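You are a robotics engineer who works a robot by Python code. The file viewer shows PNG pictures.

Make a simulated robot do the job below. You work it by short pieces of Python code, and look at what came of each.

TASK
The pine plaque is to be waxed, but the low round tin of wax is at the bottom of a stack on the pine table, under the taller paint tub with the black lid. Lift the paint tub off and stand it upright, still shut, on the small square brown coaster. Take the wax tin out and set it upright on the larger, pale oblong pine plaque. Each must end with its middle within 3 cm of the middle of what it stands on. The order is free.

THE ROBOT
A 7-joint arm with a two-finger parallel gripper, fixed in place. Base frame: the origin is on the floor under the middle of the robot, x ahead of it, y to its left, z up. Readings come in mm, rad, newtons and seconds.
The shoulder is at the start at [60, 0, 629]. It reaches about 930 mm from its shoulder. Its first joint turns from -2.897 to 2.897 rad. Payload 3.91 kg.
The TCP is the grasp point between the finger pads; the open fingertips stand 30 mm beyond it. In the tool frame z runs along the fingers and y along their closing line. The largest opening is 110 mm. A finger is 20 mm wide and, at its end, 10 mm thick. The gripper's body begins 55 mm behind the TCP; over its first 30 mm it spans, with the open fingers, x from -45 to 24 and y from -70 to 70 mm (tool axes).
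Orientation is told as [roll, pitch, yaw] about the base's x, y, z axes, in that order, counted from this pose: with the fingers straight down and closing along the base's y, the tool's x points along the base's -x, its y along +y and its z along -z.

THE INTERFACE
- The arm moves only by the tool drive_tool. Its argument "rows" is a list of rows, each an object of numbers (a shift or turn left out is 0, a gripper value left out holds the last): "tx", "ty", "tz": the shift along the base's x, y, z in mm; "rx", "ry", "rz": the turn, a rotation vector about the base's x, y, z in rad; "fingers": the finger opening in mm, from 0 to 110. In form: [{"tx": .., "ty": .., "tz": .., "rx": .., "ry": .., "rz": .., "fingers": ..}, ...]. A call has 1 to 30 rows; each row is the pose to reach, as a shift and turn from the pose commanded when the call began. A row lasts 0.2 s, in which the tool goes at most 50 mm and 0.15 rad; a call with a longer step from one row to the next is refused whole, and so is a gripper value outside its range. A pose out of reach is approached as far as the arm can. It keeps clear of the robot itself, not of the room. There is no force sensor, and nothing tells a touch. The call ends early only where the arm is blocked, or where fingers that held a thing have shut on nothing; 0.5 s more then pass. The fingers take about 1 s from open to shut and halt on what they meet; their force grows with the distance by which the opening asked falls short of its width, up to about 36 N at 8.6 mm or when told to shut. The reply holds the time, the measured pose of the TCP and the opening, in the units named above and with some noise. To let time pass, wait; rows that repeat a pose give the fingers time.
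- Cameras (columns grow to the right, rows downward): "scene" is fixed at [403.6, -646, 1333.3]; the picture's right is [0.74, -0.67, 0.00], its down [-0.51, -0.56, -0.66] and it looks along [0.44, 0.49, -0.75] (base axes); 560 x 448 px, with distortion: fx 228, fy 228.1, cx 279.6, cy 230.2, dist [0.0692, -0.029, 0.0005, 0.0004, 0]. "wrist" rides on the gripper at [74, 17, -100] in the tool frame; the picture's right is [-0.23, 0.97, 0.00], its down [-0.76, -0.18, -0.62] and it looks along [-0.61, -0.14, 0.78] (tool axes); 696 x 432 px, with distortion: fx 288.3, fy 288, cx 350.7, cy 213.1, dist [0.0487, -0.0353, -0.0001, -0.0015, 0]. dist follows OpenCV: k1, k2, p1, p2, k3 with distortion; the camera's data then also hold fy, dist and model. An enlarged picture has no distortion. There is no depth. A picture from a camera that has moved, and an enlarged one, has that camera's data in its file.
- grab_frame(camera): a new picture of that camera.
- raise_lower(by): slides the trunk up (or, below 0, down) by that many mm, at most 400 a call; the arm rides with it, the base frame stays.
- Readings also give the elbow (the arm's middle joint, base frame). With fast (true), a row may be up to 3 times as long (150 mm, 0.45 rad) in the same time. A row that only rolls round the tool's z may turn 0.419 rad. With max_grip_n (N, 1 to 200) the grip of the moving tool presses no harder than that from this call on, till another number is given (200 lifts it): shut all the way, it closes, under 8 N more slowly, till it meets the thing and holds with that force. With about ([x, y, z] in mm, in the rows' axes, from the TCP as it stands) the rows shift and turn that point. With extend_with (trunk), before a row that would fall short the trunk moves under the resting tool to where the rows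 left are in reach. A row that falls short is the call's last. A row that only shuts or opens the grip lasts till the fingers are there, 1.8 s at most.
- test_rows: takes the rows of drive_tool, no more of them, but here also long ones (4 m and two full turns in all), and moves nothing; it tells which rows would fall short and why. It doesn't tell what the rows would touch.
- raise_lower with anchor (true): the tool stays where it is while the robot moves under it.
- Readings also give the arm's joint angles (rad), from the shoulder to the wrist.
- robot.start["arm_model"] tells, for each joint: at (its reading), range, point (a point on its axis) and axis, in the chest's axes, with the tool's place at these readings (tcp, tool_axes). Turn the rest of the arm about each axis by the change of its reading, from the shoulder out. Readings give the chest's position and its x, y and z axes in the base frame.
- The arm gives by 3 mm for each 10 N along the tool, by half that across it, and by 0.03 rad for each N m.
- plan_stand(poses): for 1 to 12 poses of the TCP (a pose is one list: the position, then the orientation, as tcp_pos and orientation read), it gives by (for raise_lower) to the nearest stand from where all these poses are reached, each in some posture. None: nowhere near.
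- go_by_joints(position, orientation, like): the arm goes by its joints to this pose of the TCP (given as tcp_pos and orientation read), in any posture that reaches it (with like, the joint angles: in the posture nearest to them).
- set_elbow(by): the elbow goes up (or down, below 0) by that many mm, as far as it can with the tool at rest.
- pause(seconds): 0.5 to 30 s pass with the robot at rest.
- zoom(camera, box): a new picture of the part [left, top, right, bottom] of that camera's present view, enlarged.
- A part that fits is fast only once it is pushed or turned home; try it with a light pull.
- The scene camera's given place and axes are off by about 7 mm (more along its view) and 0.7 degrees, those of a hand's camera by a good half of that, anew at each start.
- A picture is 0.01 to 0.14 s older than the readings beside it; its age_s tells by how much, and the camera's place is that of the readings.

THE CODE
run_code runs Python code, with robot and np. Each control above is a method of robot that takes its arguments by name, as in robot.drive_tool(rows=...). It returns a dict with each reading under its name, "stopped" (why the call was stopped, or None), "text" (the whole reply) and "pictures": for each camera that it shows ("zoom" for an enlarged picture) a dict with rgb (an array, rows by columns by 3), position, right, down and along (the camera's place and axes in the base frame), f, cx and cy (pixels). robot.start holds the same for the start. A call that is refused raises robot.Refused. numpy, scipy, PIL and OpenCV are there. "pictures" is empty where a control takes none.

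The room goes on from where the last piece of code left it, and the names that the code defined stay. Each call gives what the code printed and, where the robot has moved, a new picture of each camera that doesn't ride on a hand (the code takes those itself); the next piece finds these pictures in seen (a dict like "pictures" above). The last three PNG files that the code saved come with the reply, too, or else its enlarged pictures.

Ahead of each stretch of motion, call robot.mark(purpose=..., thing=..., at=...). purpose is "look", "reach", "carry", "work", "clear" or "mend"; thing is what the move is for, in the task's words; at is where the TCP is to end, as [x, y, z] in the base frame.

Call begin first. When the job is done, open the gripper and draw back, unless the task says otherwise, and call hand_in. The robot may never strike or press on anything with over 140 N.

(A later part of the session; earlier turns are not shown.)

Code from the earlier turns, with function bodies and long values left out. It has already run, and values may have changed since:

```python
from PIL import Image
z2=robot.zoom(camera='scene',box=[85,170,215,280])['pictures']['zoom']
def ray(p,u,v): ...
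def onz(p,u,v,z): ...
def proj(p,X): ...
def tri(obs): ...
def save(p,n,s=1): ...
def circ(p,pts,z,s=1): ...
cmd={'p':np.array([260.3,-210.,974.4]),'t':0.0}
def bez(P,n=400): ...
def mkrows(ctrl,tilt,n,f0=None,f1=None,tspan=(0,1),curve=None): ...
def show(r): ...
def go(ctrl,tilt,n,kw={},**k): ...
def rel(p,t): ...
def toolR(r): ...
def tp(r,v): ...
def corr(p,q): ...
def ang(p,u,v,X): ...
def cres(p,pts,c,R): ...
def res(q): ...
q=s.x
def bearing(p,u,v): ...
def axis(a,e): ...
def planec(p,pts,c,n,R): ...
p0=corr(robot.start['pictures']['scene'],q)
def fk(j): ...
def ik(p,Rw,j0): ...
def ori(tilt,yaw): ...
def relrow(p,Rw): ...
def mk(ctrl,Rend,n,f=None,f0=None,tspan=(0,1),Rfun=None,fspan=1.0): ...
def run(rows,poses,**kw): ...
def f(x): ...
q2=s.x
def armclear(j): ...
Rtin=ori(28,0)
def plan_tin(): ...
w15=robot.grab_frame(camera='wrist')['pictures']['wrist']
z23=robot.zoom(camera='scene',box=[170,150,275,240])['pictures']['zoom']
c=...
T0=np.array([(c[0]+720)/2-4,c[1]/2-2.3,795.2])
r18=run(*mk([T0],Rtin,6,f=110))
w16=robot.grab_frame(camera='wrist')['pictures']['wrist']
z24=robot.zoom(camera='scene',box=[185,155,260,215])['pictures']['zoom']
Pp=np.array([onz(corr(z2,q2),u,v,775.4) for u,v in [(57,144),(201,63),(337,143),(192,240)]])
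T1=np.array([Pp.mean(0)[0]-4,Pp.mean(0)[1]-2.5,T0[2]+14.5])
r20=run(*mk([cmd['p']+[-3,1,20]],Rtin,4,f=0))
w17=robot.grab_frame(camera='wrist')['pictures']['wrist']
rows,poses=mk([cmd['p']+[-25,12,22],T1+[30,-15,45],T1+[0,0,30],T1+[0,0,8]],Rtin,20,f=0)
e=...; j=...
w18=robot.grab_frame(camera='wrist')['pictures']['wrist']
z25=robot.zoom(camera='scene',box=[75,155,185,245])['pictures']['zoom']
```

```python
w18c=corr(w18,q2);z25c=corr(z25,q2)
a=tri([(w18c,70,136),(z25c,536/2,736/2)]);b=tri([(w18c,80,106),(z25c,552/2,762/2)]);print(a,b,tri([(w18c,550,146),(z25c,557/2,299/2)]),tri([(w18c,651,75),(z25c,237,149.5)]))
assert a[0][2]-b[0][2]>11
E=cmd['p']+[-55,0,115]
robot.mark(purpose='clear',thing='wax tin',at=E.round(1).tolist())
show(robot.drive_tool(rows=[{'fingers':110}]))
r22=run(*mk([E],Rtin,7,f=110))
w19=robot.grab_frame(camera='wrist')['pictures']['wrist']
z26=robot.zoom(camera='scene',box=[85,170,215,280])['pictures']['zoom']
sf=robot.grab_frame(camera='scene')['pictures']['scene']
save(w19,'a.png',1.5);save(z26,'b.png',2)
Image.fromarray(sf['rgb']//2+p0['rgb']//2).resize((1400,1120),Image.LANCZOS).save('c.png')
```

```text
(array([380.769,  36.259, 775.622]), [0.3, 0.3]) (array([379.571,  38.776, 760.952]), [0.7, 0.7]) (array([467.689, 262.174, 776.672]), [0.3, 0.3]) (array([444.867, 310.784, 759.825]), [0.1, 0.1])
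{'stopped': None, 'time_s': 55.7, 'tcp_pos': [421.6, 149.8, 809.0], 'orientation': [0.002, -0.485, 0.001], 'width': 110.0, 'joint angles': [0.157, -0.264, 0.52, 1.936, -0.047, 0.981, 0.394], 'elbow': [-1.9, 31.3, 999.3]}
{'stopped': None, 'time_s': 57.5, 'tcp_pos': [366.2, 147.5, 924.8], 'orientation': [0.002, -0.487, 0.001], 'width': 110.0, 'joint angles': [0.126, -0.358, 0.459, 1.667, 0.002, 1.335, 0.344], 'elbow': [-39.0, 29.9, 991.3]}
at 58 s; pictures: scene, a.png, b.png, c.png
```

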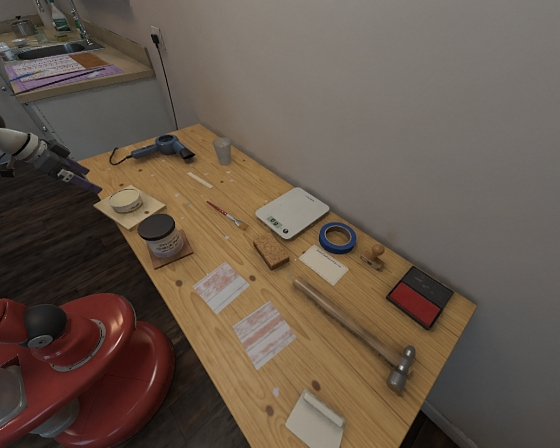

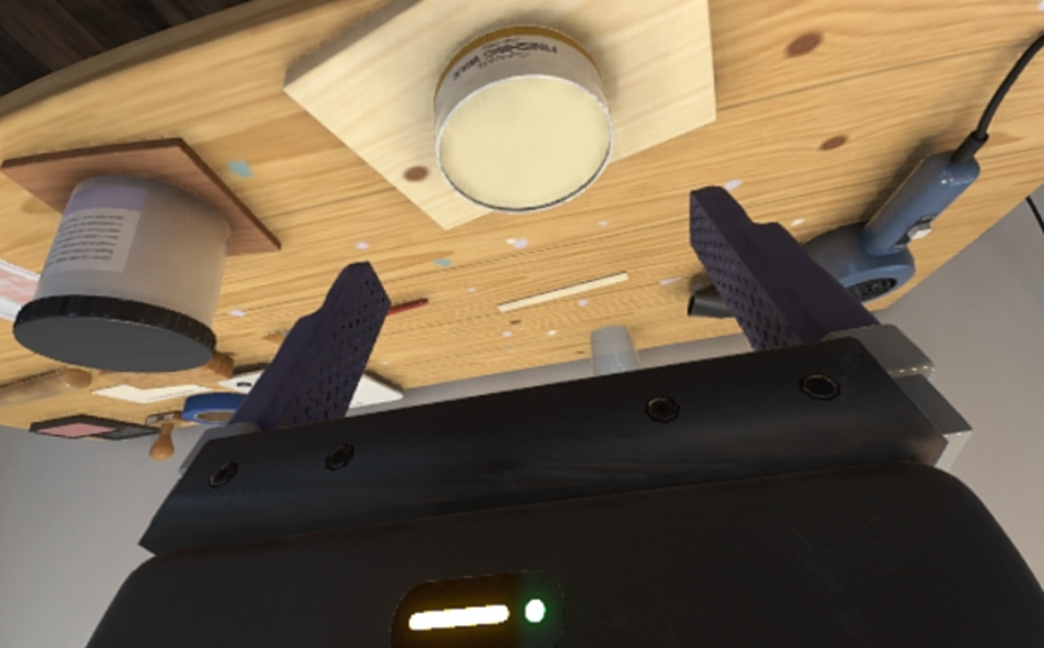

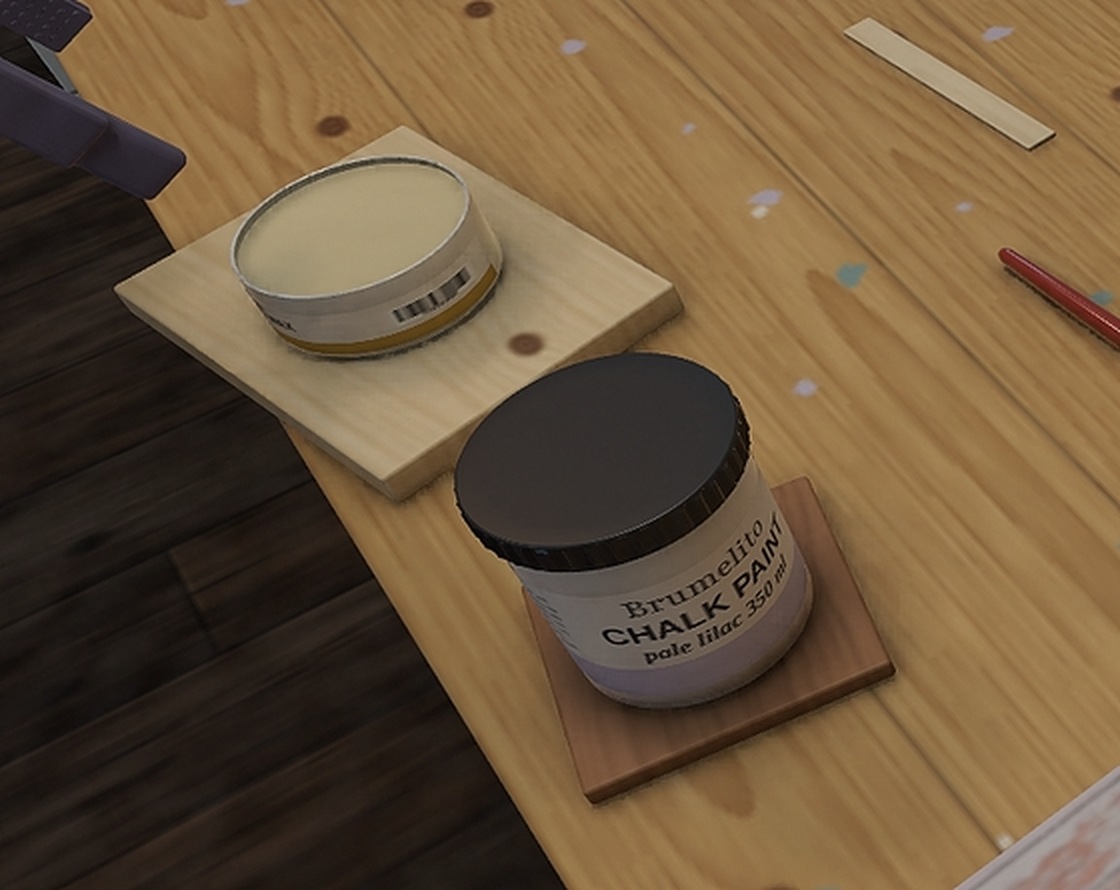

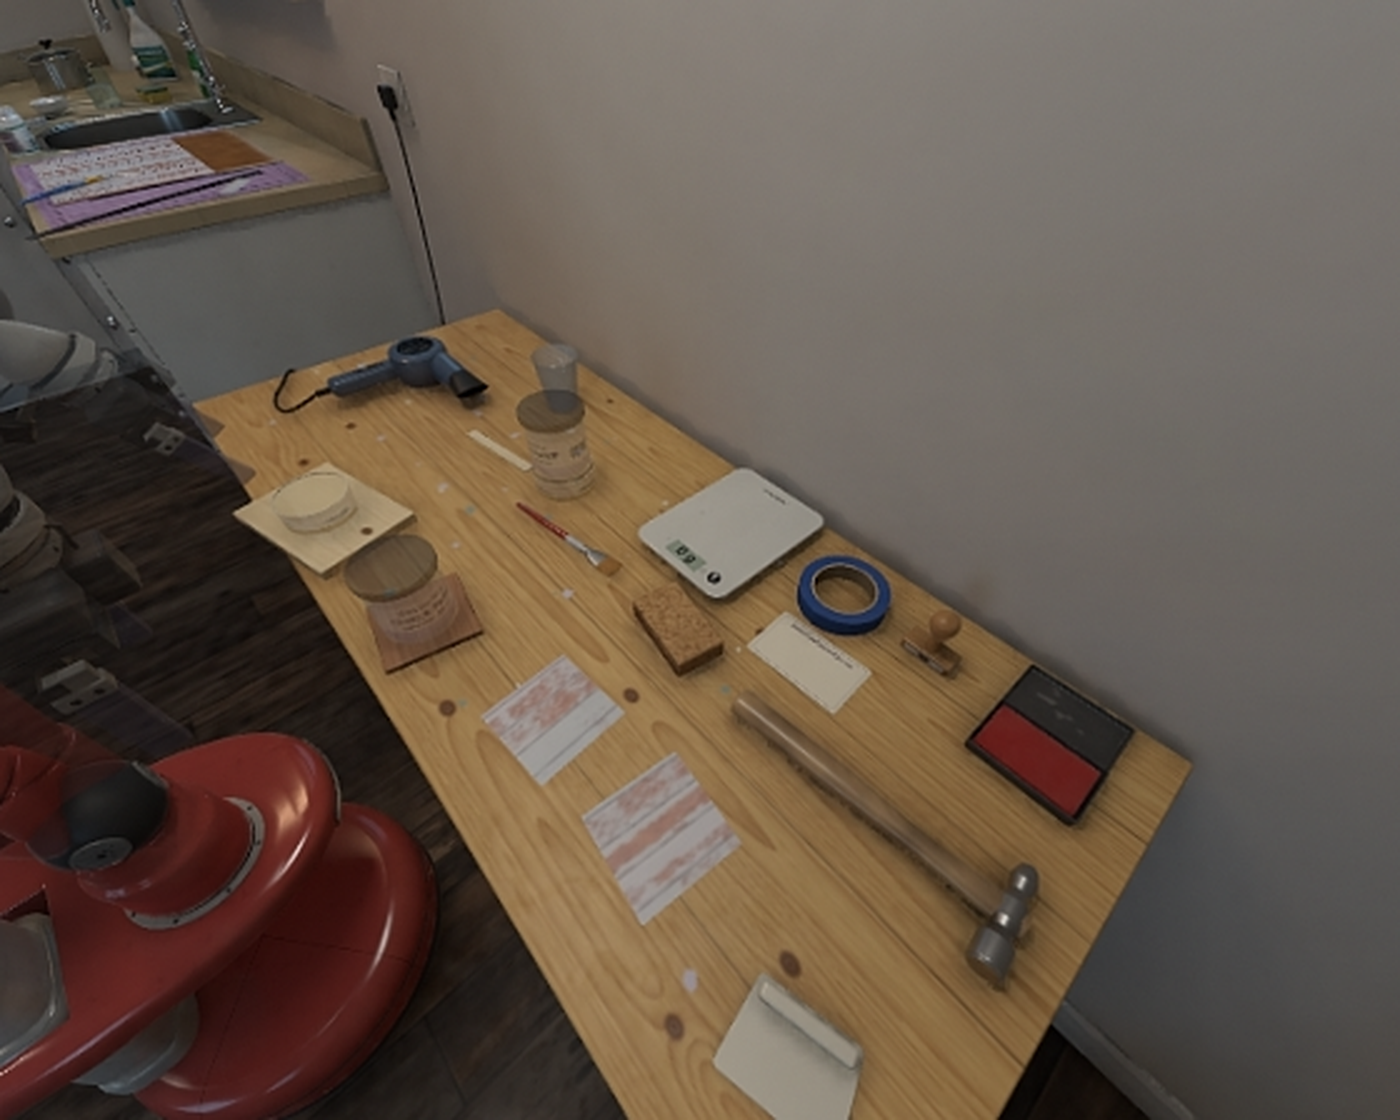

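```python
zc=corr(z26,q2)
tin=circ(zc,[(232,255),(255,205),(320,168),(400,156),(455,172),(470,205),(440,252),(370,287),(300,298),(250,285)],775.6+36.4,2)[0]
tub=circ(zc,[(590,683),(625,703),(670,709),(730,695),(780,660),(808,620)],768.5,2)[0]
pl=np.mean([onz(zc,u/2,v/2,775.6) for u,v in [(114,288),(402,126),(674,286),(384,480)]],0)
co=np.mean([onz(zc,u/2,v/2,768) for u,v in [(808,477),(590,791)]],0)
print('tin',tin,pl,np.linalg.norm(tin[:2]-pl[:2]));print('tub',tub,co,np.linalg.norm(tub[:2]-co[:2]))
```

```text
tin [424.3 149.8  46.4] [424.699 149.535 775.6  ] 0.47917987435170983
tub [ 444.3 -104.6   42.5] [ 445.608 -109.557  768.   ] 5.126569246862235
at 58 s; pictures: none, as the robot has not moved
```

Request:
hand_in()

```text
Handed in.
```

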